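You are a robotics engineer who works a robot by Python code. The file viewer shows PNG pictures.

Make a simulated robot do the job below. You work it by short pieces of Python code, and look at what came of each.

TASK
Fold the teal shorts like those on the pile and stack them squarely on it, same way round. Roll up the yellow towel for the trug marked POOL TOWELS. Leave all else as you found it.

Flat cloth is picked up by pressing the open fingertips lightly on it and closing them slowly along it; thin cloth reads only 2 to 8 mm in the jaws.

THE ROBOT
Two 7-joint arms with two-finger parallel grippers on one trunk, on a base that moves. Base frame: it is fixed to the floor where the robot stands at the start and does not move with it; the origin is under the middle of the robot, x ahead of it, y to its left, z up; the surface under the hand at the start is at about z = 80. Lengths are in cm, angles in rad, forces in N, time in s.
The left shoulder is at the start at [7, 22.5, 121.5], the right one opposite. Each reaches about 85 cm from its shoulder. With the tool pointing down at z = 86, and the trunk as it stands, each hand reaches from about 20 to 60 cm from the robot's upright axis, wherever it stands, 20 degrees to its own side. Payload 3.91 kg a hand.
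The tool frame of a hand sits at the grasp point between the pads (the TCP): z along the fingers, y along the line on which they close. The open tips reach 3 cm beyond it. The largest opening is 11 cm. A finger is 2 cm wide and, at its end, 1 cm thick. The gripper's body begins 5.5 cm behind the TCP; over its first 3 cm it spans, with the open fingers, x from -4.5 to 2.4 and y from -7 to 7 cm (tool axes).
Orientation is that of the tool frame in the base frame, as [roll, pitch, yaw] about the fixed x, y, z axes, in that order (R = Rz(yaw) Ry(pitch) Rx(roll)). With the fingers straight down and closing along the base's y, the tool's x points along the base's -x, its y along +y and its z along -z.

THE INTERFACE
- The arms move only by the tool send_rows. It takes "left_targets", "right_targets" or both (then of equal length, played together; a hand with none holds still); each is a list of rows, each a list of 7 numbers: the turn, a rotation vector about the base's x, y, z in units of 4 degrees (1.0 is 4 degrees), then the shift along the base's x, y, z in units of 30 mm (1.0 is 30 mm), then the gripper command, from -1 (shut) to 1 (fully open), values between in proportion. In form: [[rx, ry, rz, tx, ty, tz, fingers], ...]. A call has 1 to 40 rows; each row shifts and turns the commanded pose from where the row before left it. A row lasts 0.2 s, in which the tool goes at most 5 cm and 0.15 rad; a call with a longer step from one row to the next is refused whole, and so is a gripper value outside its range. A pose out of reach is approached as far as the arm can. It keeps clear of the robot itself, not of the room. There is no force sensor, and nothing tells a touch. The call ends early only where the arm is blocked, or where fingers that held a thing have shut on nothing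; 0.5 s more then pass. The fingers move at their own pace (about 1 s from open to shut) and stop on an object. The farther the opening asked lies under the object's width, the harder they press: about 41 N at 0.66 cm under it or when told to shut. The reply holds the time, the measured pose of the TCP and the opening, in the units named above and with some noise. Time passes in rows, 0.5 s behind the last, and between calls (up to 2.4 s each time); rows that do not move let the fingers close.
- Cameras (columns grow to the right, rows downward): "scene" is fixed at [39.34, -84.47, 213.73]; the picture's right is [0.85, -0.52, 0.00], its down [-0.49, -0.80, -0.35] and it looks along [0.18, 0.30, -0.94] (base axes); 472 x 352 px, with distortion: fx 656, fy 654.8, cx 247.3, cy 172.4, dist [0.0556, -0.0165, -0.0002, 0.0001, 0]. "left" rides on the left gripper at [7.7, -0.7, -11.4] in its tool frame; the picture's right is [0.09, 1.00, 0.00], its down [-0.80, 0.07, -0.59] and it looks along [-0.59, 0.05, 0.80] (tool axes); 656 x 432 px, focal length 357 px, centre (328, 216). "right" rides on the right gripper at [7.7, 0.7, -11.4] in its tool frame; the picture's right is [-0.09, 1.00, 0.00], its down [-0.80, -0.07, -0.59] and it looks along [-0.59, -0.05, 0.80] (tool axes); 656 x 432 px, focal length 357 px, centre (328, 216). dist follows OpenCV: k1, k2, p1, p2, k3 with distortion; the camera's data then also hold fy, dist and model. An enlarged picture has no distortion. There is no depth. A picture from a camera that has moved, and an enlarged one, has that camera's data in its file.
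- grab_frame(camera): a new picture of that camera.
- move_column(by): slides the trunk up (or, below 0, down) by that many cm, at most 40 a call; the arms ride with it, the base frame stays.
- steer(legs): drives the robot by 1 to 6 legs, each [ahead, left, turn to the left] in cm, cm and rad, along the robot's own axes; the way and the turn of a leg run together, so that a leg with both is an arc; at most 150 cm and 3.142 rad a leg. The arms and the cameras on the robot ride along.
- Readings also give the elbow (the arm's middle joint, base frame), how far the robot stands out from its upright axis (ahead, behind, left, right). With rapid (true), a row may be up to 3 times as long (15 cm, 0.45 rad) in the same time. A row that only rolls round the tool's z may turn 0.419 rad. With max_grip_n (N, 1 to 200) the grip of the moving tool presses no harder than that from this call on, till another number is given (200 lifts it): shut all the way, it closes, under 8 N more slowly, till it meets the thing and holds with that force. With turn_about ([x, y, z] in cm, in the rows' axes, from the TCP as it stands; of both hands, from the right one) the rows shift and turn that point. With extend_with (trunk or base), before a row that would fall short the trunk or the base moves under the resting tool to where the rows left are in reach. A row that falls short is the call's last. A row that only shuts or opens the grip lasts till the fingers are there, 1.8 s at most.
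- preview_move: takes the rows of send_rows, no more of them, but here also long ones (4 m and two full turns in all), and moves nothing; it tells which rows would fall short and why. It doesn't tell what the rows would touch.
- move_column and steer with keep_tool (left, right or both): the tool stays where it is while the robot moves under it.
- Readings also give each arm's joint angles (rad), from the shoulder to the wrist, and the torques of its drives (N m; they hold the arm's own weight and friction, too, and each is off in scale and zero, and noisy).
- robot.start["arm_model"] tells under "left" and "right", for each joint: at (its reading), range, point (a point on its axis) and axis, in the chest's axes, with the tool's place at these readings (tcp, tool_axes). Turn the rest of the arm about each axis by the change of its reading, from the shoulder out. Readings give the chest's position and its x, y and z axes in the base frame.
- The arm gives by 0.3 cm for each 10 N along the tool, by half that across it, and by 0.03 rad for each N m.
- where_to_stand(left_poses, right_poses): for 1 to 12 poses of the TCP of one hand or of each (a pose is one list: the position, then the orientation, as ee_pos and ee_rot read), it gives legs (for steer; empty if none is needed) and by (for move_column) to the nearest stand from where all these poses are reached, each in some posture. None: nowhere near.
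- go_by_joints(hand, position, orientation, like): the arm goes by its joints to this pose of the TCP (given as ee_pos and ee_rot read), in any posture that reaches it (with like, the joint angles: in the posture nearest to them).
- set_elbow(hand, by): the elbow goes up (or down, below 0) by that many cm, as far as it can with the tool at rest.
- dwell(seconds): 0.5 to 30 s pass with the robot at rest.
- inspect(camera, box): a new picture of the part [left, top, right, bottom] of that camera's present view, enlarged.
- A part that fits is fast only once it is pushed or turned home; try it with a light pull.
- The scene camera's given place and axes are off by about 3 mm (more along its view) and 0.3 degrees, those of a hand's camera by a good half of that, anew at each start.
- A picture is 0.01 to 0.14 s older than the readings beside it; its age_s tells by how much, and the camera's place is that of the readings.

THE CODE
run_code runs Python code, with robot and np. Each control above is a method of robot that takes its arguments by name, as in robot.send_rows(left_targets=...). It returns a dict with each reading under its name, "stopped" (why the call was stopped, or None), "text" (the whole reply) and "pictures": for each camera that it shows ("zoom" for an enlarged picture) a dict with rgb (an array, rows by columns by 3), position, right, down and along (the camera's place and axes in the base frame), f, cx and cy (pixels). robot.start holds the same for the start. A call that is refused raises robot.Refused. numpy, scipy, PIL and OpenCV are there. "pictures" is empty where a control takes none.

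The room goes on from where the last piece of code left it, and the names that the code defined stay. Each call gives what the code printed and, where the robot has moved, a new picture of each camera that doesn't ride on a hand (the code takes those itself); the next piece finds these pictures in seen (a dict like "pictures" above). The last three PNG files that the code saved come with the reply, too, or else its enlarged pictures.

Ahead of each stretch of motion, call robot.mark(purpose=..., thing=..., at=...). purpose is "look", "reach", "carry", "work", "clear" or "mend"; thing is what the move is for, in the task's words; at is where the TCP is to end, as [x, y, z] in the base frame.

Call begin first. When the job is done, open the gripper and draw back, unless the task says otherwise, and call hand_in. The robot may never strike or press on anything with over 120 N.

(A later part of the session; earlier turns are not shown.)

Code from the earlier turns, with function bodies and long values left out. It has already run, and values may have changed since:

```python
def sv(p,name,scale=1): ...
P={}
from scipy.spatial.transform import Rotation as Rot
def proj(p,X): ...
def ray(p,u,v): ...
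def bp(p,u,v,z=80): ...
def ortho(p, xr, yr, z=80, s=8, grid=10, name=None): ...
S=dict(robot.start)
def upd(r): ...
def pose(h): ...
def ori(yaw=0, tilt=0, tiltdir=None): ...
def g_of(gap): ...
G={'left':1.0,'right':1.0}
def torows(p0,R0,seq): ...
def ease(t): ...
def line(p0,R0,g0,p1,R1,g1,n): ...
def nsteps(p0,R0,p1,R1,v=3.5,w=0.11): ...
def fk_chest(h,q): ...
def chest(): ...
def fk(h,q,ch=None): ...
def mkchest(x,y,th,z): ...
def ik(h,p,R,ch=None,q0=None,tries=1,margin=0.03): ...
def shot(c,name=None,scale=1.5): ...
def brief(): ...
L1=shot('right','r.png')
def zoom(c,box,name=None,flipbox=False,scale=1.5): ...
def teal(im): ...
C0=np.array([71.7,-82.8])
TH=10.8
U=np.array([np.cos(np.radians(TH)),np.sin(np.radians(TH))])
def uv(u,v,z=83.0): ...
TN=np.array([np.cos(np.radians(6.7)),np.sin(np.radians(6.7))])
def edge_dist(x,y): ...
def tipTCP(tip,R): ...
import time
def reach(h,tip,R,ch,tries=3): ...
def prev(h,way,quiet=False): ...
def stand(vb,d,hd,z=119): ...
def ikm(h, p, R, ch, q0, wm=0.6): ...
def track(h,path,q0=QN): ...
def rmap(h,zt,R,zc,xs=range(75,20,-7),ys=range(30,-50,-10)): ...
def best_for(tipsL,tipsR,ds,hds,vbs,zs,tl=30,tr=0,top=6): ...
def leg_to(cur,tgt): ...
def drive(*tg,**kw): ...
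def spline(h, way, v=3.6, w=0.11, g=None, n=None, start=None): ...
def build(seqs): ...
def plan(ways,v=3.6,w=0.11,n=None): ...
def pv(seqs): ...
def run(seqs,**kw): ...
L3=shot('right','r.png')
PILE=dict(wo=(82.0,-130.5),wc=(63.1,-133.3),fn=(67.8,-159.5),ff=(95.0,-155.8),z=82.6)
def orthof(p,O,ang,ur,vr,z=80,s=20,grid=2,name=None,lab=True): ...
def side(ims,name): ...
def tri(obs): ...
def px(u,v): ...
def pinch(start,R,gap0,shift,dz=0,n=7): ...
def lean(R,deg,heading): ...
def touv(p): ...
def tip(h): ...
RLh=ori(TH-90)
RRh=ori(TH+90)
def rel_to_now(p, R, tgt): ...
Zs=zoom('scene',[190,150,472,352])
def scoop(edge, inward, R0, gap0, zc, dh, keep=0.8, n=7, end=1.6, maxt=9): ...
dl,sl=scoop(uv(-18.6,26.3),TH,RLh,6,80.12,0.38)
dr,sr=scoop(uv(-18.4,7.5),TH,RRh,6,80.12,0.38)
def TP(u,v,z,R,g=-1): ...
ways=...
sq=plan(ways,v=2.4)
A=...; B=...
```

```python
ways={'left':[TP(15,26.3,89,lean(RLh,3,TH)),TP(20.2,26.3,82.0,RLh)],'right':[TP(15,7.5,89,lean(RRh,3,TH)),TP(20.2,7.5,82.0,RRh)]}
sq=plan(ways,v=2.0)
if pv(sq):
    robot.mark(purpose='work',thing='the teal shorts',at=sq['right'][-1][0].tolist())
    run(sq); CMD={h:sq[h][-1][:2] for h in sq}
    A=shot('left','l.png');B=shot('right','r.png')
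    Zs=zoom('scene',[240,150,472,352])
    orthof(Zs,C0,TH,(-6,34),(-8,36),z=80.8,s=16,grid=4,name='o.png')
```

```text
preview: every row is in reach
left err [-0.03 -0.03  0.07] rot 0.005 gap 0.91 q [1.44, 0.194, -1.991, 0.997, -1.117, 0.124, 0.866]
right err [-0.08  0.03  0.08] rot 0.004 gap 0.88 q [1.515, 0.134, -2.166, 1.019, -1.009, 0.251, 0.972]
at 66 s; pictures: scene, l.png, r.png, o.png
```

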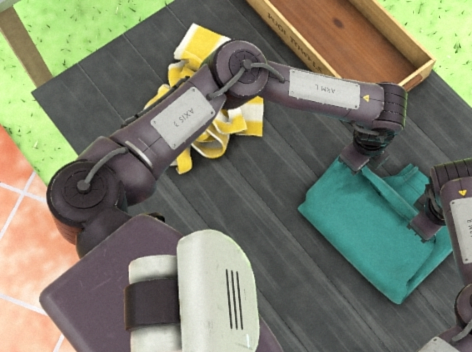

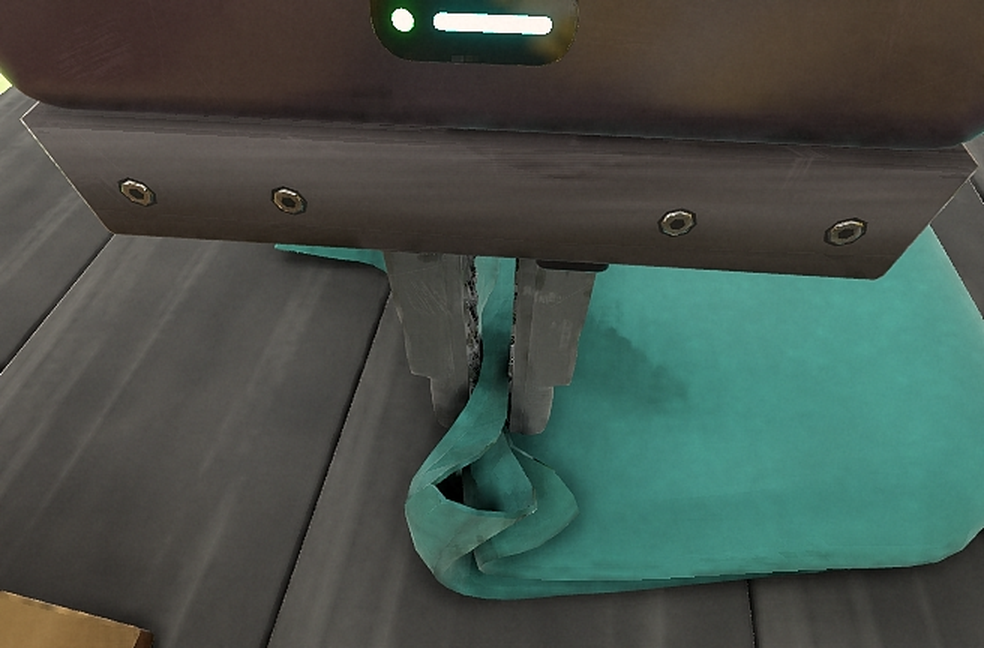

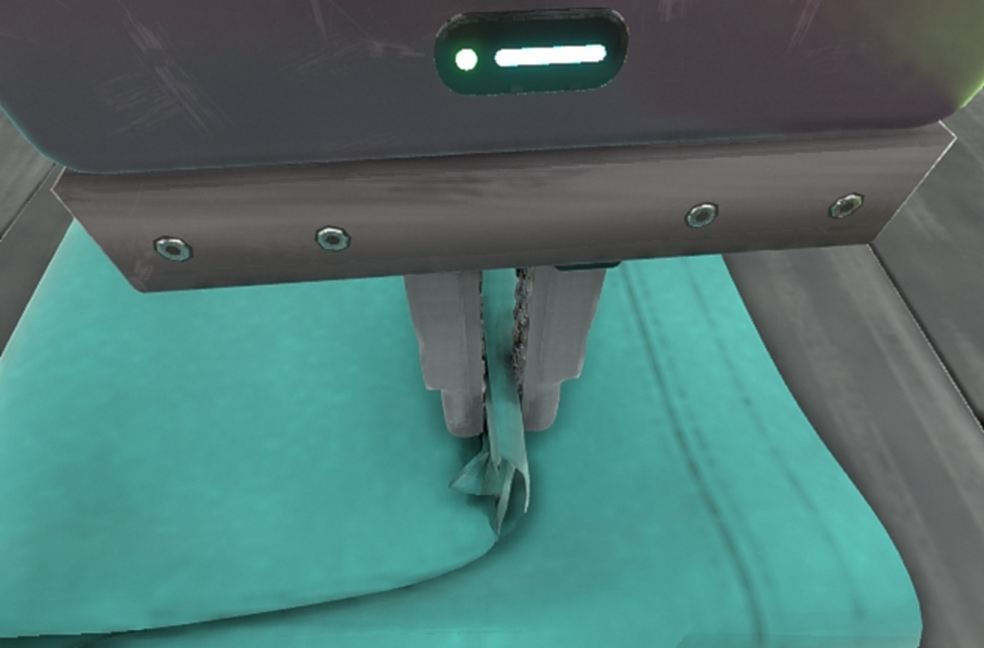

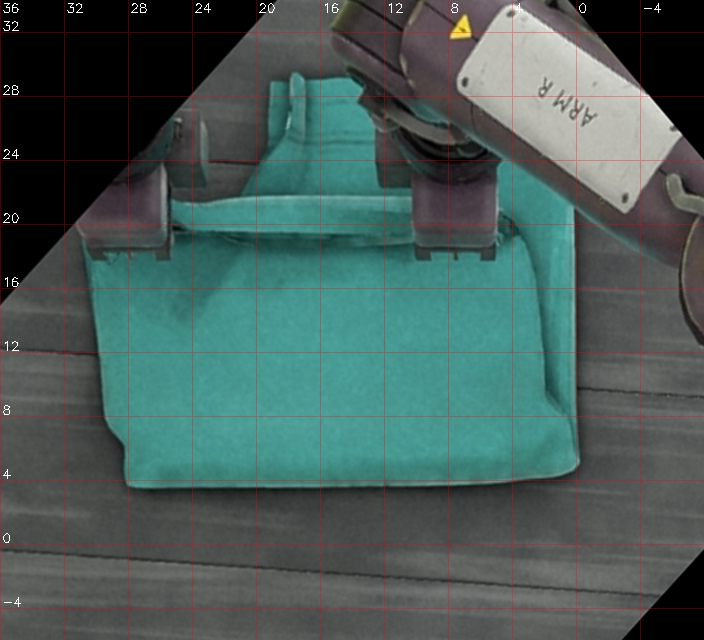

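```python
def hw(R,v,v2):
    return [TP(22.3,v,82.4,lean(R,2,TH),g_of(3.8)),TP(26,v,82.8,lean(R,8,TH),g_of(6)),TP(27.2,v,85.5,lean(R,14,TH),g_of(6)),TP(22,v,91,lean(R,14,TH),g_of(6)),TP(8,v2,92,lean(R,8,TH),g_of(6))]
s1={h:[(*CMD[h],g_of(2.4)),(*CMD[h],g_of(2.4))] for h in CMD}
G0=dict(G); G.update(left=g_of(2.4),right=g_of(2.4))
wl,wr=hw(RLh,26.3,24.5),hw(RRh,7.5,4.5)
s2=plan({'left':wl[:3],'right':wr[:3]},v=1.3)
keep=dict(CMD); CMD={h:s2[h][-1][:2] for h in s2}; G.update(left=g_of(6),right=g_of(6))
s3=plan({'left':wl[3:],'right':wr[3:]},v=3.0); CMD=keep
sq={h:s1[h]+s2[h]+s3[h] for h in s1}
if pv(sq):
    robot.mark(purpose='clear',thing='the teal shorts',at=sq['right'][-1][0].tolist())
    run(sq); CMD={h:sq[h][-1][:2] for h in sq}
    A=shot('left','l.png');B=shot('right','r.png')
    side([orthof(A,C0,TH,(-2,34),(8,36),z=81.2,s=18),orthof(B,C0,TH,(-2,34),(-4,22),z=81.2,s=18)],'o.png')
else: G.update(G0)
```

```text
preview: every row is in reach
left err [-0.02 -0.21  0.07] rot 0.002 gap 6.01 q [1.644, 0.471, -1.888, 1.868, -1.251, -0.161, 1.388]
right err [-0.07 -0.04  0.01] rot 0.005 gap 6.03 q [1.789, 0.565, -2.073, 1.946, -1.112, -0.112, 1.337]
at 71 s; pictures: scene, l.png, r.png, o.png
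```

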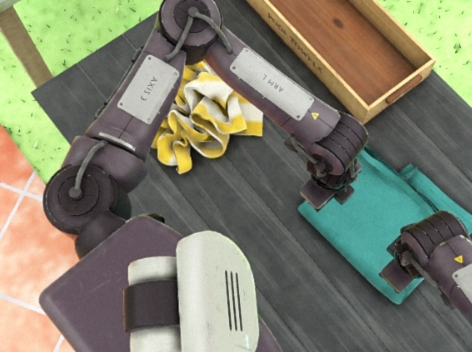

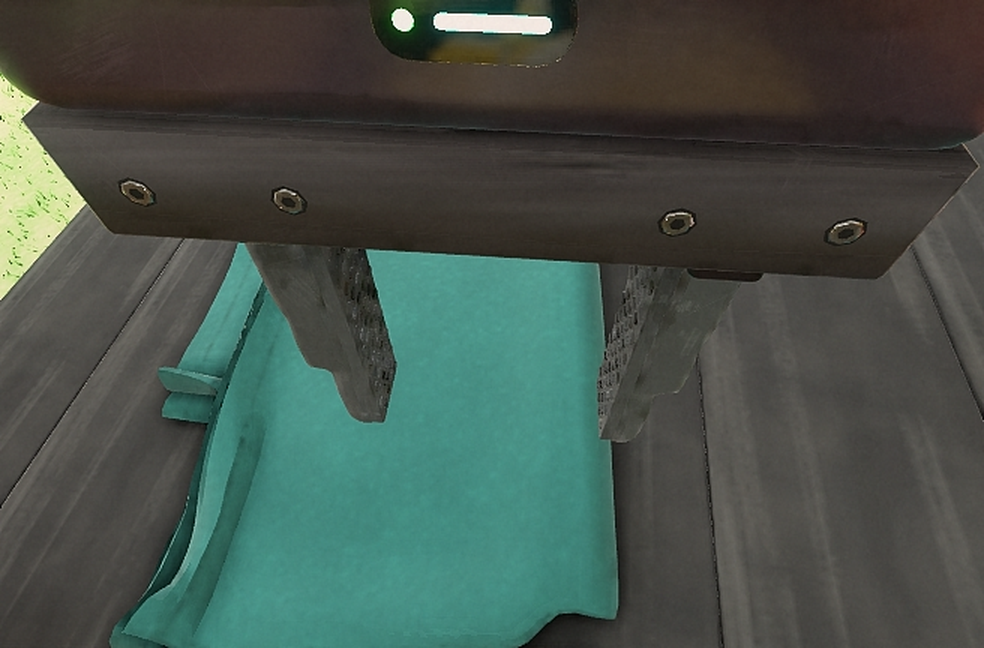

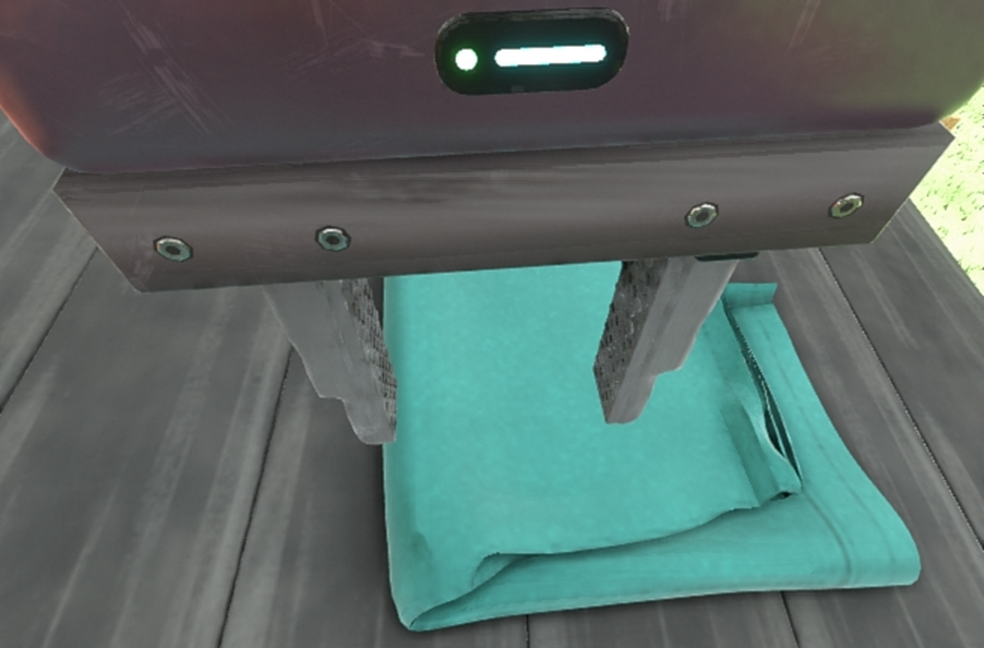

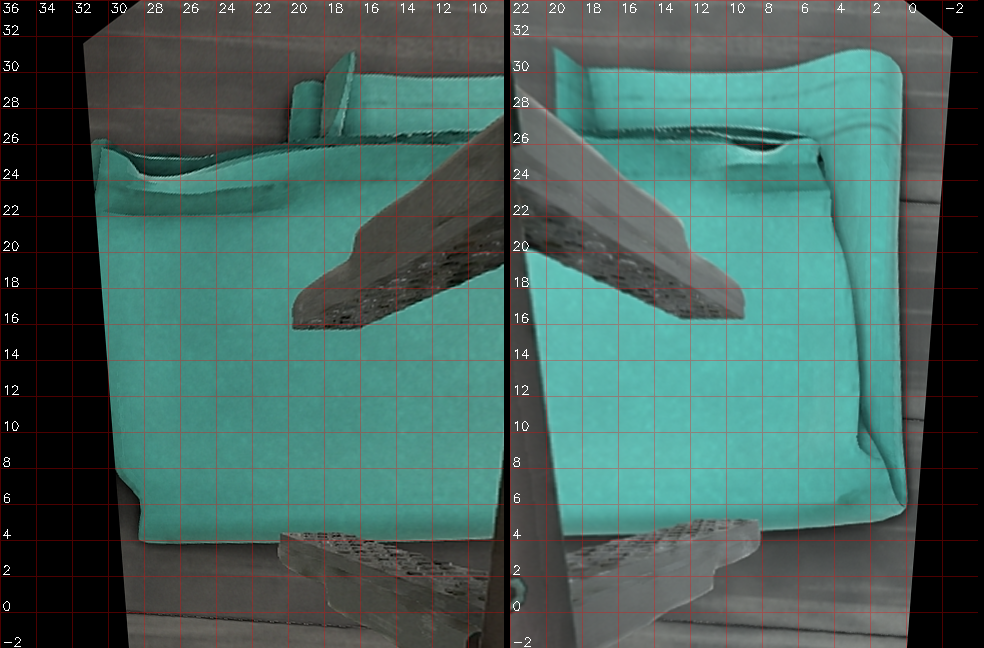

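```python
PA=9.0; PN=np.array([np.cos(np.radians(PA)),np.sin(np.radians(PA))]); PW=np.array([-PN[1],PN[0]]); P0=np.array([67.65,-159.6])
def nw(n,w,z): return np.r_[P0+n*PN+w*PW,z]
def tonw(p): d=np.array(p[:2])-P0; return np.round([d@PN,d@PW],2)
for k in('wo','wc','fn','ff'): print(k,tonw(PILE[k]))
RLp=ori(PA-180);RRp=ori(PA)
QLc=np.array(S['left_joint angles']);QRc=np.array(S['right_joint angles'])
out=[];t=time.time()
for d in (10,14,18):
 for yb in (-110,-118,-126):
  for hd in (-20,-30,-40):
   for z in (130,136):
    p=np.array([40.0,yb]); p=p+TN*(edge_dist(*p)-d); c=mkchest(p[0],p[1],np.radians(hd),z)
    eR,mR,qR=track('right',[(nw(5,27,104),RRp,c),(nw(5,6,84.5),RRp,c),(nw(5,0,86),RRp,c)],QRc)
    if eR.max()>3: continue
    q0=QLc.copy();q0[6]-=0.7
    eL,mL,qL=track('left',[(nw(24,27,104),RLp,c),(nw(24,6,84.5),lean(RLp,10,PA),c),(nw(24,0,86),lean(RLp,15,PA),c)],q0)
    out.append((round(eR.max()+eL.max()-min(mR.min(),mL.min()),2),d,yb,hd,z,p.round(1),eR.round(1),mR.round(2),eL.round(1),mL.round(2)))
out.sort(key=lambda x:x[0])
for o in out[:12]: print(*o)
print(time.time()-t)
```

```text
wo [18.73 26.5 ]
wc [-0.38 26.69]
fn [0.16 0.08]
ff [27.61 -0.53]
-0.1 10 -126 -40 130 [  38.6 -126.2] [0. 0. 0.] [0.13 0.41 0.42] [0. 0. 0.] [0.1  0.34 0.35]
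-0.09 10 -126 -30 136 [  38.6 -126.2] [0. 0. 0.] [0.12 0.46 0.46] [0. 0. 0.] [0.3  0.34 0.09]
-0.09 10 -126 -40 136 [  38.6 -126.2] [0. 0. 0.] [0.09 0.43 0.44] [0. 0. 0.] [0.19 0.38 0.35]
-0.07 10 -126 -30 130 [  38.6 -126.2] [0. 0. 0.] [0.08 0.38 0.4 ] [0. 0. 0.] [0.25 0.39 0.14]
-0.05 14 -126 -30 130 [  34.6 -126.6] [0. 0. 0.] [0.18 0.39 0.4 ] [0. 0. 0.] [0.24 0.39 0.06]
-0.05 14 -126 -40 130 [  34.6 -126.6] [0. 0. 0.] [0.05 0.34 0.39] [0. 0. 0.] [0.09 0.39 0.36]
-0.01 14 -126 -40 136 [  34.6 -126.6] [0. 0. 0.] [0.02 0.35 0.39] [0. 0. 0.] [0.19 0.39 0.35]
0.0 10 -126 -20 130 [  38.6 -126.2] [0. 0. 0.] [0.   0.31 0.39] [0. 0. 0.] [0.33 0.09 0.01]
0.32 14 -126 -20 130 [  34.6 -126.6] [0. 0. 0.] [0.06 0.41 0.41] [0.  0.  0.3] [0.31 0.   0.  ]
0.48 18 -126 -40 130 [  30.6 -127.1] [0.5 0.  0. ] [0.   0.26 0.3 ] [0. 0. 0.] [0.09 0.41 0.37]
0.5 10 -118 -40 130 [  37.6 -118.3] [0. 0. 0.] [0.32 0.38 0.4 ] [0.  0.  0.5] [0.24 0.37 0.  ]
0.62 18 -126 -40 136 [  30.6 -127.1] [0.6 0.  0. ] [0.   0.23 0.24] [0. 0. 0.] [0.19 0.45 0.28]
14.423035144805908
at 71 s; pictures: none, as the robot has not moved
```

```python
pl=P['left']
for nm,(u,v) in dict(post1=(447,295),beam1a=(458,242),beam1b=(452,388),post2=(645,262),beam2a=(620,213),beam2b=(690,402)).items():
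    print(nm,bp(pl,u/1.5,v/1.5,4).round(0))
print('table corner R',bp(L3,*px(873,524),80).round(1))
side([ortho(L1,(0,110),(-200,-60),z=0,s=4),ortho(L3,(0,110),(-260,-120),z=0,s=4)],'o.png')
print(robot.where_to_stand(left_poses=[[*nw(24,6,87.5),*RLp.as_euler('xyz')]],right_poses=[[*nw(5,6,87.5),*RRp.as_euler('xyz')],[*nw(5,27,107),*RRp.as_euler('xyz')]])['text'])
```

```text
post1 [113.   2.   4.]
beam1a [99.  4.  4.]
beam1b [143.   4.   4.]
post2 [101.  46.   4.]
beam2a [90. 37.  4.]
beam2b [142.  69.   4.]
table corner R [  54.5 -168.    80. ]
legs: [[-7.5, -60.0, 0.0], [0.0, 0.0, -0.524]]
by: -20.0
at 71 s; pictures: scene, o.png
```

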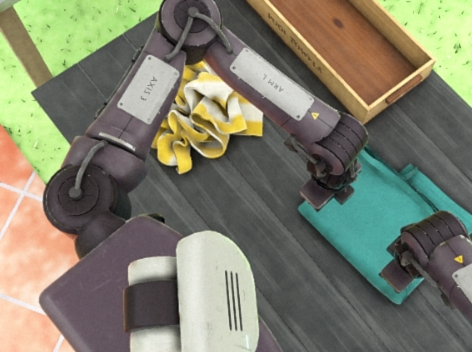

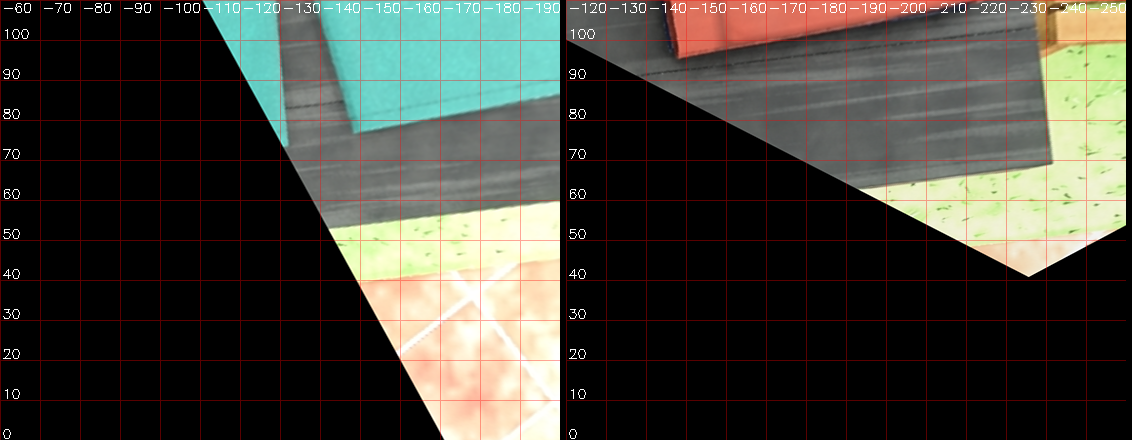

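```python
dl,sl=scoop(uv(3.2,24.3),TH,RLh,6.5,80.38,0.85,maxt=14,end=2.6); dr,sr=scoop(uv(3.7,5.5),TH,RRh,6.5,80.38,0.85,maxt=14,end=2.6)
# the bundle is thick: stop shifting once the jaws are at about 2 cm
def scoop2(edge,inward,R0,gap0,zc,dh,thick,keep=0.8,n=7,maxt=14):
    d=np.array([np.cos(np.radians(inward)),np.sin(np.radians(inward))])
    def at(gp):
        t=min(maxt,np.degrees(np.arcsin(min(1,dh/(gp+0.5))))); R=lean(R0,t,inward)
        c=np.array(edge[:2])+d*(gap0/2+keep*(gap0-gp)/2)
        return tipTCP(np.r_[c,zc],R),R
    gaps=list(np.linspace(gap0,thick+0.7,n+1)[1:])+[0,0,0]; out=[];pg=gap0
    for gp in gaps:
        out.append((*at(max(pg,thick)),g_of(gp))); pg=gp
    return at(gap0),out
dl,sl=scoop2(uv(3.2,24.3),TH,RLh,6.5,80.35,0.85,1.8); dr,sr=scoop2(uv(3.7,5.5),TH,RRh,6.5,80.35,0.85,1.8)
sq=plan({'left':[(*dl,g_of(6.5))],'right':[(*dr,g_of(6.5))]},n=7)
if pv({'left':sq['left']+sl,'right':sq['right']+sr}):
    robot.mark(purpose='reach',thing='the teal shorts',at=dr[0].tolist())
    run(sq); CMD={h:sq[h][-1][:2] for h in sq}
    print(tip('left'),tip('right'))
    A=shot('left','l.png');B=shot('right','r.png')
```

```text
preview: every row is in reach
left err [ 0.02 -0.17  0.19] rot 0.004 gap 6.58 q [1.428, 0.393, -2.025, 1.689, -1.045, -0.311, 1.278]
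right err [-0.06 -0.07  0.18] rot 0.006 gap 6.34 q [1.536, 0.454, -2.173, 1.744, -0.92, -0.251, 1.244]
[ 73.49815115 -57.87966336  80.54253904] [ 77.44704012 -76.1485133   80.533653  ]
at 73 s; pictures: scene, l.png, r.png
```

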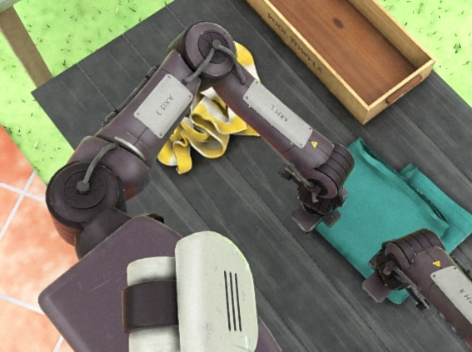

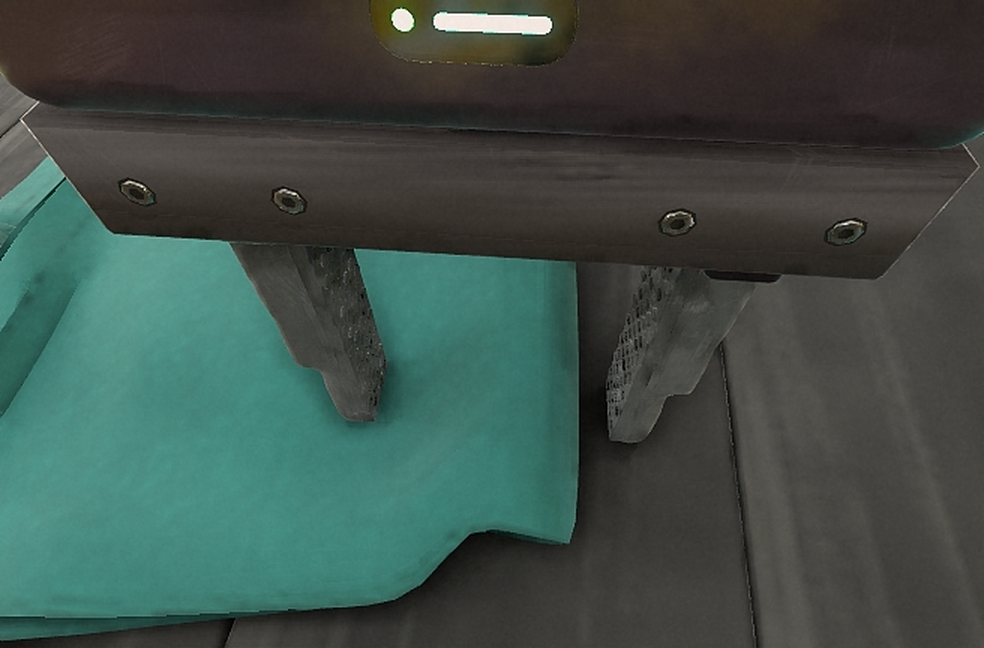

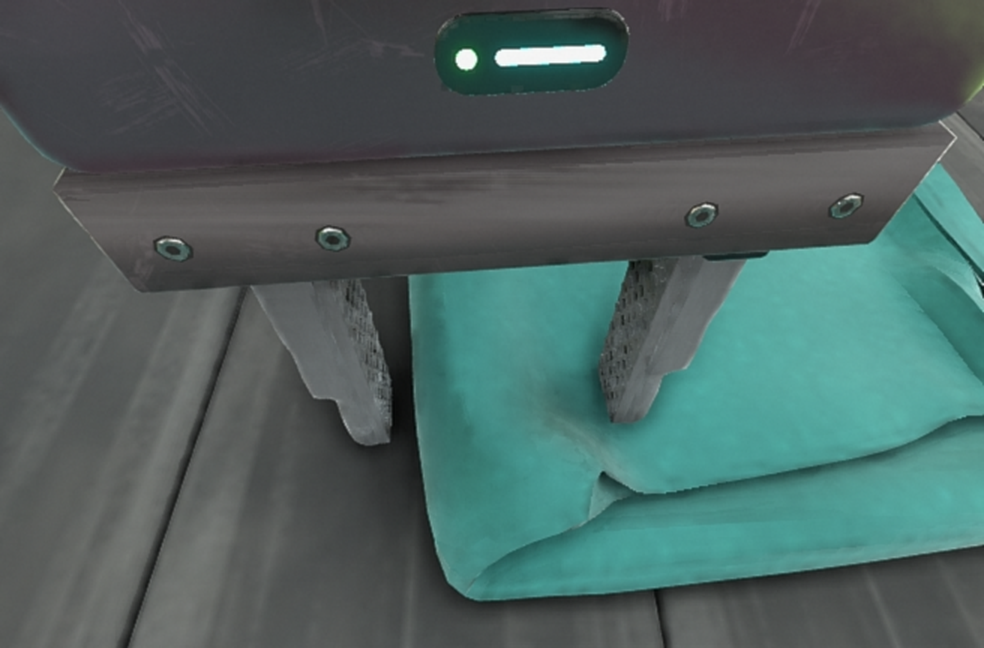

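```python
sq={'left':sl,'right':sr}
robot.mark(purpose='work',thing='the teal shorts',at=sr[-1][0].tolist())
run(sq,max_grip_n=16); CMD={h:sq[h][-1][:2] for h in sq}
print(touv(tip('left')),touv(tip('right')))
A=shot('left','l.png');B=shot('right','r.png');brief()
```

```text
left err [-0.03 -0.19  0.26] rot 0.004 gap 2.47 q [1.436, 0.394, -2.059, 1.71, -0.977, -0.429, 1.279]
right err [-0.13  0.05  0.27] rot 0.002 gap 2.26 q [1.541, 0.445, -2.204, 1.759, -0.86, -0.375, 1.25]
[ 8.26 24.11] [8.71 5.57]
t 75.4 stopped None
left [74.59, -57.7, 83.52] [2.901, 0.0, 1.758] gap 2.47 q [1.436, 0.394, -2.059, 1.71, -0.977, -0.429, 1.279] elb [60.7, -35.0, 123.8]
right [78.5, -75.83, 83.53] [-2.897, -0.002, -1.382] gap 2.26 q [1.541, 0.445, -2.204, 1.759, -0.86, -0.375, 1.25] elb [72.5, -100.3, 126.5]
base [31.96, -73.28, 0.182] chest [32.53, -73.09, 128.48] out [49.0, 26.0, 40.0, 42.0]
at 76 s; pictures: scene, l.png, r.png
```

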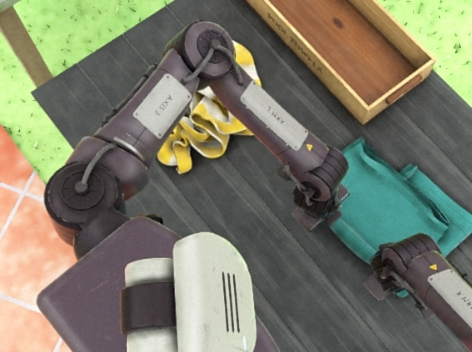

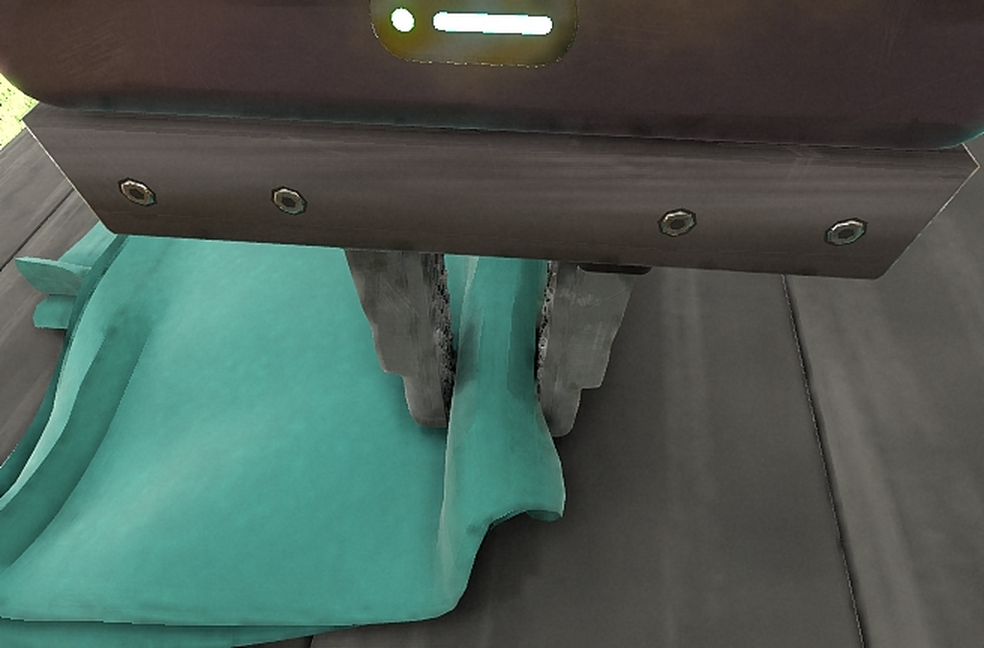

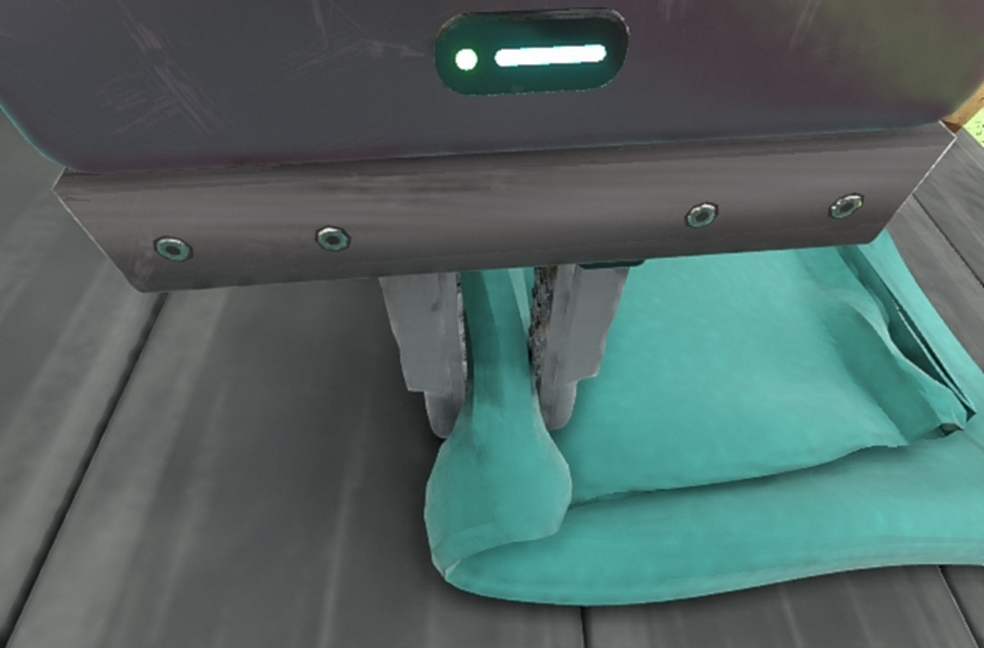

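```python
def relway(tg,dz=0):
    ways={'left':[],'right':[]}
    for h,R0,Rp,v,n in(('left',RLh,RLp,24.1,23.7),('right',RRh,RRp,5.6,5.2)):
        ways[h].append(TP(13,v,93,lean(R0,10,TH))); ways[h].append(TP(14,v,106+dz,lean(R0,5,TH)))
        for w,z,tn,tw in((28,105,0,0),(17,94,3,5),(5.5,85,8,10),(0,86,12,0)):
            R=lean(lean(Rp,tn if h=='left' else 0,PA),tw,PA+90)
            q,Q=rel_to_now(tipTCP(nw(n,w,z+dz),R),R,tg); ways[h].append((q,Q,-1))
    return ways
for d,yb,hd in((11,-126,-35),(11,-122,-35),(11,-122,-42),(14,-124,-35),(11,-118,-40)):
  for dz in(0,-5):
    p=np.array([40.0,yb]); p=p+TN*(edge_dist(*p)-d); tg=[p[0],p[1],np.radians(hd)]
    sq=plan(relway(tg,dz),n=36); print(d,yb,hd,dz,end=' '); pv(sq)
```

```text
11 -126 -35 0 preview: every row is in reach
11 -126 -35 -5 preview: every row is in reach
11 -122 -35 0 preview: every row is in reach
11 -122 -35 -5 preview: left hand would fall short: row 32 (row 32: joint 3 at its end (1 is at the shoulder); short by 0.6 cm and 0.0 rad; another posture of the arm reaches the last pose; with extend_with the robot looks for a place from which the rows are in reach)
11 -122 -42 0 preview: every row is in reach
11 -122 -42 -5 preview: every row is in reach
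14 -124 -35 0 preview: every row is in reach
14 -124 -35 -5 preview: every row is in reach
11 -118 -40 0 preview: left hand would fall short: row 32 (row 32: joint 3 at its end (1 is at the shoulder); short by 0.3 cm and 0.0 rad; another posture of the arm reaches the last pose; with extend_with the robot looks for a place from which the rows are in reach)
11 -118 -40 -5 preview: left hand would fall short: row 31, 32 (row 31: joint 3 at its end (1 is at the shoulder); short by 0.5 cm and 0.0 rad; another posture of the arm reaches the last pose; with extend_with the robot looks for a place from which the rows are in reach)
at 77 s; pictures: scene
```

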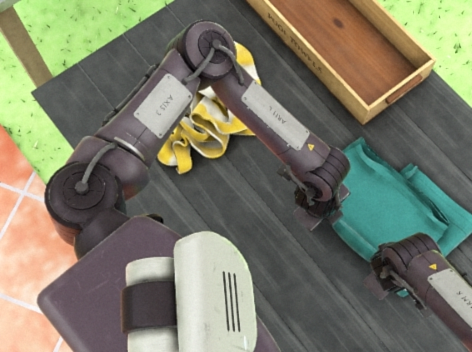

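```python
p=np.array([40.0,-124.0]); p=p+TN*(edge_dist(*p)-13); tgP=[p[0],p[1],np.radians(-36)]; print(tgP)
ways={'left':[],'right':[]}
for h,R0,Rp,v,n in(('left',RLh,RLp,24.1,23.7),('right',RRh,RRp,5.6,5.2)):
    ways[h]+= [TP(12.5,v,92,lean(R0,10,TH)),TP(15,v,106,lean(R0,5,TH))]
sq=plan(ways,v=2.6)
if pv(sq):
    robot.mark(purpose='carry',thing='the teal shorts',at=sq['right'][-1][0].tolist())
    run(sq); CMD={h:sq[h][-1][:2] for h in sq}
    A=shot('left','l.png');B=shot('right','r.png')
```

```text
[np.float64(35.34221748875165), np.float64(-124.54716369144442), np.float64(-0.6283185307179586)]
preview: every row is in reach
left err [-0.   -0.05  0.04] rot 0.003 gap 1.09 q [2.068, 0.347, -2.009, 1.641, -1.253, 0.358, 1.269]
right err [-0.11  0.05  0.05] rot 0.002 gap 1.12 q [2.082, 0.442, -2.028, 1.688, -1.258, 0.34, 1.204]
at 81 s; pictures: scene, l.png, r.png
```

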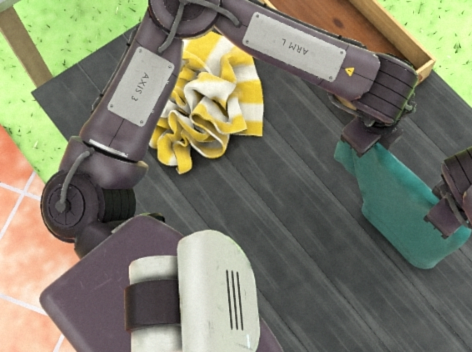

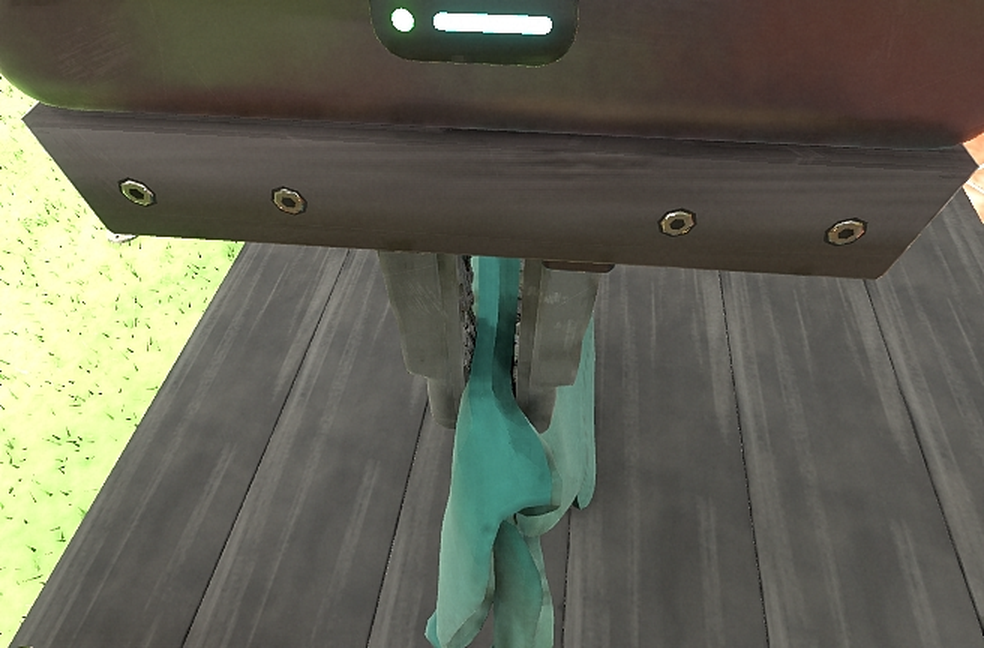

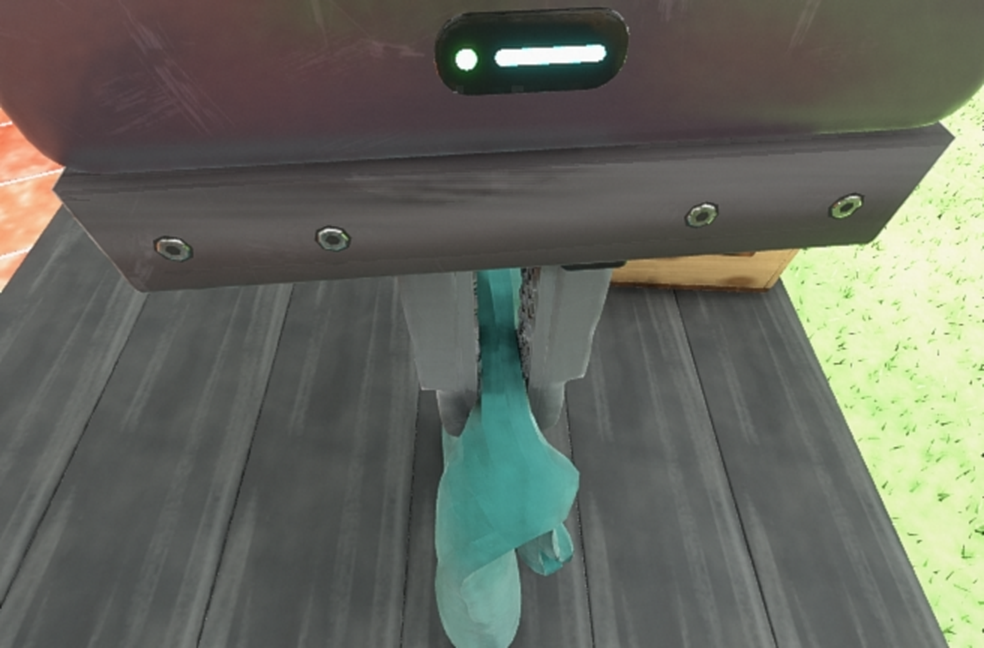

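```python
Zs=zoom('scene',[320,110,472,290],'z1.png',scale=2)
Zl=zoom('left',[340,330,740,648],'z2.png',True,scale=1.2)
print(Zs['rgb'].shape,Zl['rgb'].shape,tip('left'),tip('right'))
```

```text
(351, 472, 3) (432, 656, 3) [ 81.91795398 -56.37167215 106.04150135] [ 85.28066401 -74.43992419 106.05176529]
at 83 s; pictures: z1.png, z2.png
```

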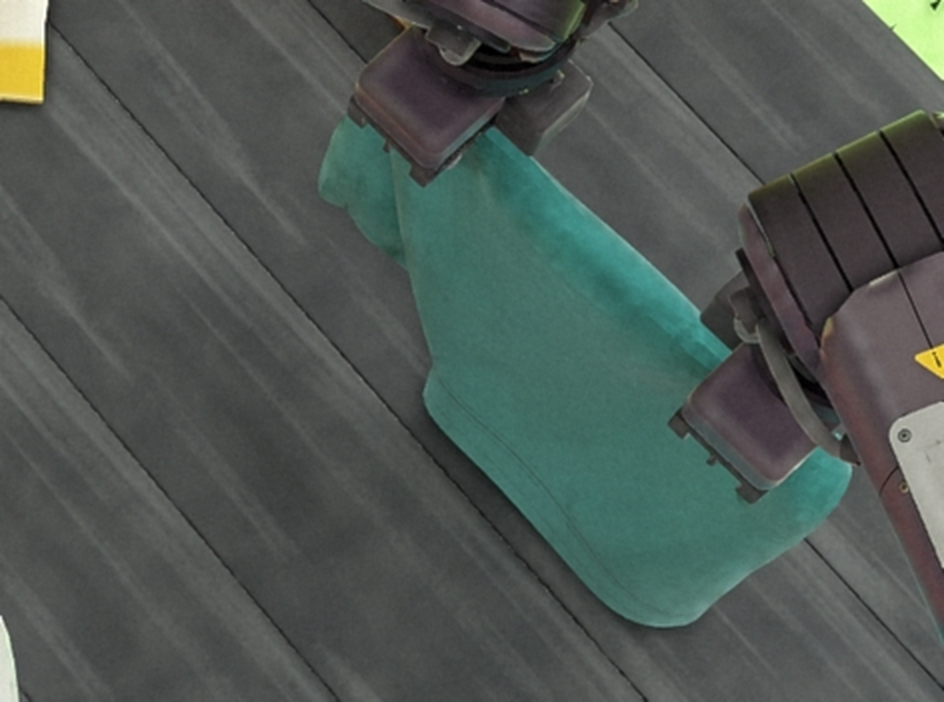

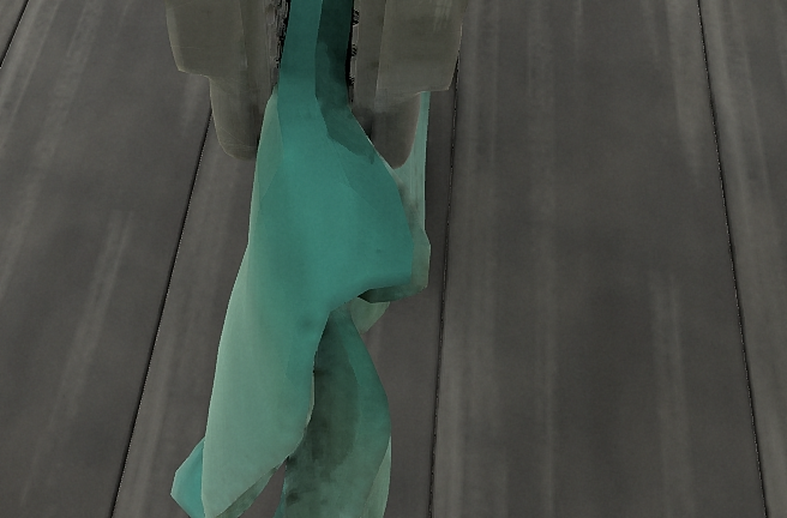

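```python
def hit_plane(p,u,v,pt,n):
    d=ray(p,u,v); t=((np.array(pt)-p['position'])@n)/(d@n); return p['position']+t*d
for uu in(13,14,15):
    print(uu,[ (touv(X).tolist(),round(X[2],1)) for X in [hit_plane(Zs,a/2,b/2,uv(uu,0),np.r_[U,0]) for a,b in((427,405),(520,510),(640,625),(690,625))]])
A=shot('left','l.png');B=shot('right','r.png')
Zs=zoom('scene',[320,110,472,290],'z1.png',scale=2)
```

```text
13 [([13.0, 18.28], np.float64(80.1)), ([13.0, 10.88], np.float64(78.6)), ([13.0, 2.22], np.float64(79.1)), ([13.0, 0.59], np.float64(84.7))]
14 [([14.0, 18.59], np.float64(77.2)), ([14.0, 11.03], np.float64(75.6)), ([14.0, 2.17], np.float64(76.1)), ([14.0, 0.51], np.float64(81.9))]
15 [([15.0, 18.89], np.float64(74.2)), ([15.0, 11.17], np.float64(72.6)), ([15.0, 2.12], np.float64(73.1)), ([15.0, 0.42], np.float64(79.0))]
at 83 s; pictures: l.png, r.png, z1.png
```

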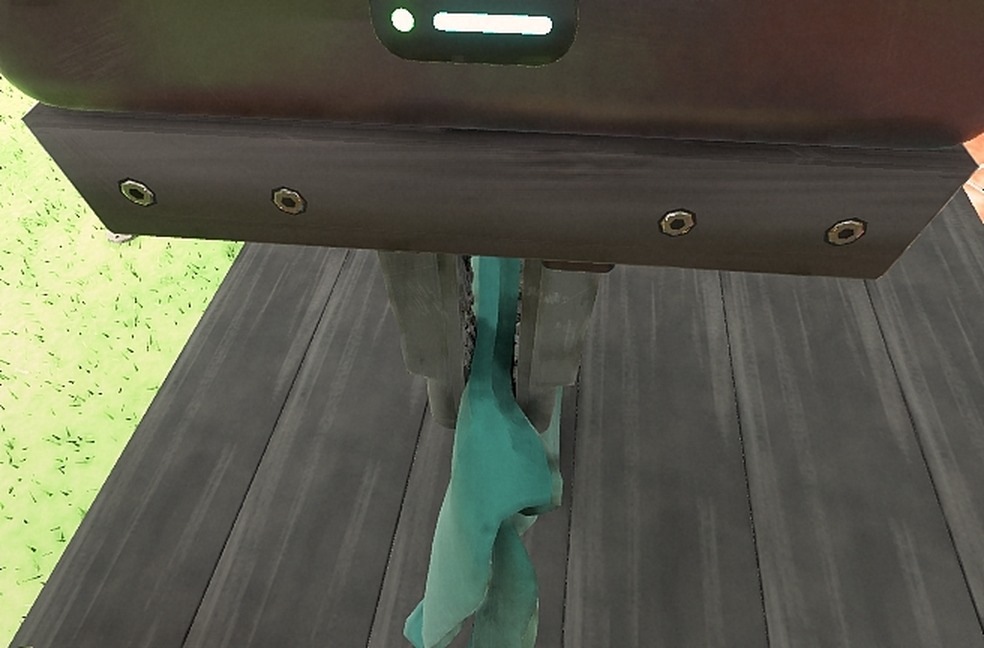

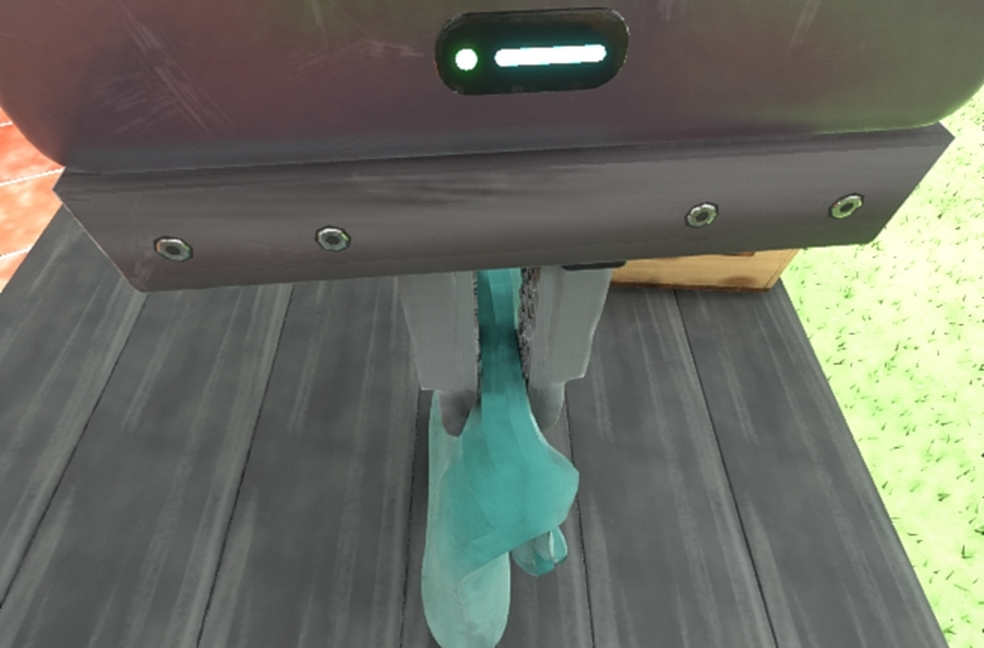

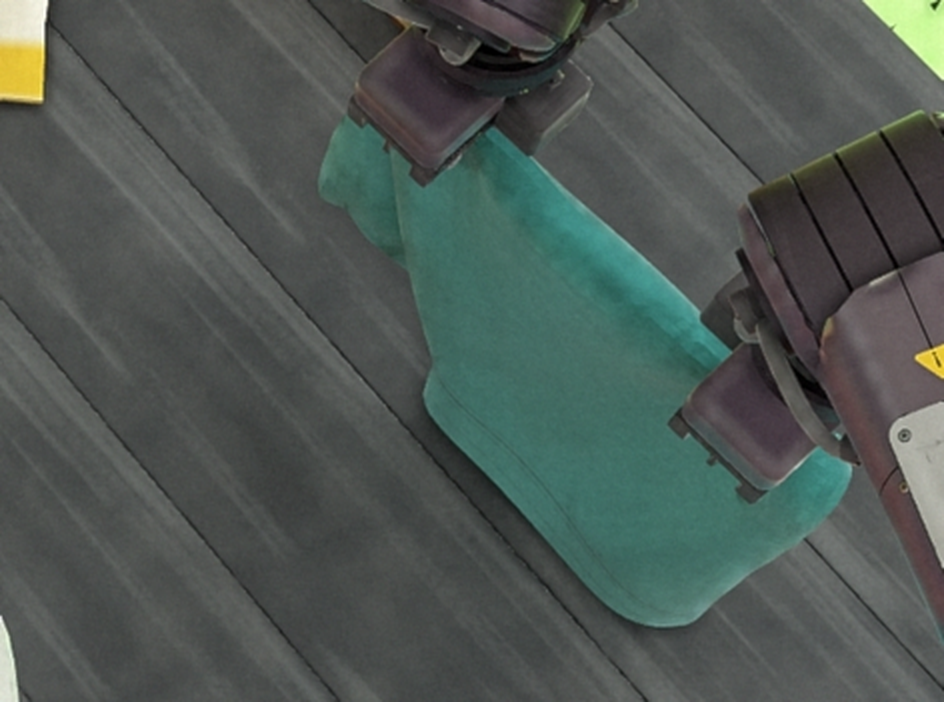

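```python
def relway(tg,dz=0):
    ways={'left':[],'right':[]}
    for h,R0,Rp,v,n in(('left',RLh,RLp,24.1,23.7),('right',RRh,RRp,5.6,5.2)):
        for w,z,tn,tw in((26,111,0,0),(14,97,3,5),(1.5,85,10,10),(-3,86,14,0)):
            R=lean(lean(Rp,tn if h=='left' else 0,PA),tw,PA+90)
            q,Q=rel_to_now(tipTCP(nw(n,w,z+dz),R),R,tg); ways[h].append((q,Q,-1))
    return ways
for d,yb,hd in((13,-124,-36),(12,-127,-36),(12,-127,-42),(11,-124,-42),(13,-130,-36)):
  for dz in(0,-4):
    p=np.array([40.0,yb]); p=p+TN*(edge_dist(*p)-d); tg=[p[0],p[1],np.radians(hd)]
    sq=plan(relway(tg,dz),n=30); print(d,yb,hd,dz,end=' '); pv(sq)
```

```text
13 -124 -36 0 preview: left hand would fall short: row 26 (row 26: joint 3 at its end (1 is at the shoulder); short by 1.0 cm and 0.017 rad; another posture of the arm reaches the last pose; with extend_with the robot looks for a place from which the rows are in reach)
13 -124 -36 -4 preview: left hand would fall short: row 25, 26 (row 25: joint 3 at its end (1 is at the shoulder); short by 0.7 cm and 0.0 rad; another posture of the arm reaches the last pose; with extend_with the robot looks for a place from which the rows are in reach)
12 -127 -36 0 preview: every row is in reach
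12 -127 -36 -4 preview: every row is in reach
12 -127 -42 0 preview: every row is in reach
12 -127 -42 -4 preview: every row is in reach
11 -124 -42 0 preview: every row is in reach
11 -124 -42 -4 preview: every row is in reach
13 -130 -36 0 preview: every row is in reach
13 -130 -36 -4 preview: every row is in reach
at 83 s; pictures: scene
```

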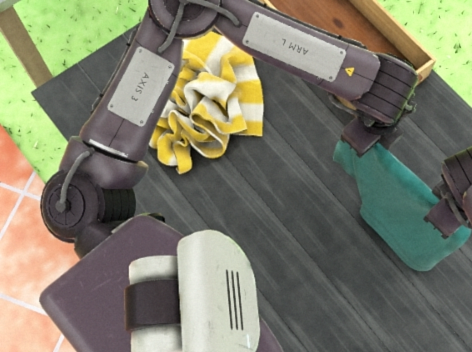

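```python
p=np.array([40.0,-127.0]); p=p+TN*(edge_dist(*p)-12); tgP=[p[0],p[1],np.radians(-39)]; print(tgP)
ends={h:rel_to_now(tipTCP(nw(n,25,111),Rp),Rp,tgP) for h,Rp,n in(('left',RLp,23.7),('right',RRp,5.2))}
mid={h:(CMD[h][0]+ends[h][0])/2 for h in ends}; c=(mid['left']+mid['right'])/2; dv=mid['left']-mid['right']; dv*=18.5/np.linalg.norm(dv)
ways={}
for h,sg in(('left',1),('right',-1)):
    Rm=Rot.from_rotvec((ends[h][1]*CMD[h][1].inv()).as_rotvec()/2)*CMD[h][1]
    ways[h]=[(c+sg*dv/2+[0,0,1.8],Rm,-1),(*ends[h],-1)]
def plan_sync(ways,n,ts=None):
    # like plan, but both hands pass their waypoints at the same times
    from scipy.interpolate import PchipInterpolator
    from scipy.spatial.transform import Slerp
    out={}; Ls=[]
    for h,w in ways.items():
        p0,R0=CMD.get(h) or pose(h); Pp=[p0]+[x[0] for x in w]; Rs=[R0]+[x[1] for x in w]
        Ls.append([max(np.linalg.norm(Pp[i+1]-Pp[i])/3.6,(Rs[i+1]*Rs[i].inv()).magnitude()/0.11,1e-3) for i in range(len(w))])
    T=np.r_[0,np.cumsum(np.max(Ls,0) if ts is None else ts)];T=T/T[-1]
    for h,w in ways.items():
        p0,R0=CMD.get(h) or pose(h)
        f=PchipInterpolator(T,np.array([p0]+[x[0] for x in w])); sl=Slerp(T,Rot.concatenate([R0]+[x[1] for x in w])); Gs=[G[h]]+[x[2] for x in w]
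        out[h]=[(f(t),sl(t),float(np.interp(t,T,Gs))) for t in [min(1.0,ease(i/n)) for i in range(1,n+1)]]
    return out
sq=plan_sync(ways,15)
if pv(sq):
    robot.mark(purpose='carry',thing='the teal shorts',at=nw(5.2,25,114).tolist())
    run(sq)
    if min(S['left_finger_gap'],S['right_finger_gap'])>0.6:
        b=S['robot x, y, heading']; m=(np.array(b)+tgP)/2; m[:2]+=TN*(edge_dist(*m[:2])-13)
        r=drive(list(m),tgP); CMD={}; brief(); print(tonw(tip('left')),tonw(tip('right')))
    A=shot('left','l.png');B=shot('right','r.png')
```

```text
[np.float64(36.68300999353137), np.float64(-127.38965677165918), np.float64(-0.6806784082777885)]
preview: every row is in reach
left err [-0.03  0.06  0.06] rot 0.008 gap 1.09 q [2.548, 0.979, -2.339, 2.061, -1.431, 0.478, 0.176]
right err [-0.14  0.04  0.03] rot 0.003 gap 1.12 q [2.224, -0.211, -1.637, 1.724, -1.244, 0.592, 2.745]
t 91.1 stopped None
left [87.16, -131.01, 114.04] [3.142, 0.002, 0.152] gap 1.09 q [2.55, 0.983, -2.337, 2.068, -1.431, 0.473, 0.182] elb [80.5, -102.4, 142.5]
right [68.86, -133.81, 114.02] [-3.14, -0.002, -2.986] gap 1.12 q [2.224, -0.211, -1.637, 1.724, -1.244, 0.592, 2.745] elb [51.3, -157.1, 145.9]
base [37.25, -127.35, -0.684] chest [37.5, -127.35, 128.43] out [48.0, 26.0, 55.0, 29.0]
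[23.74 25.19] [ 5.22 25.28]
at 92 s; pictures: scene, l.png, r.png
```

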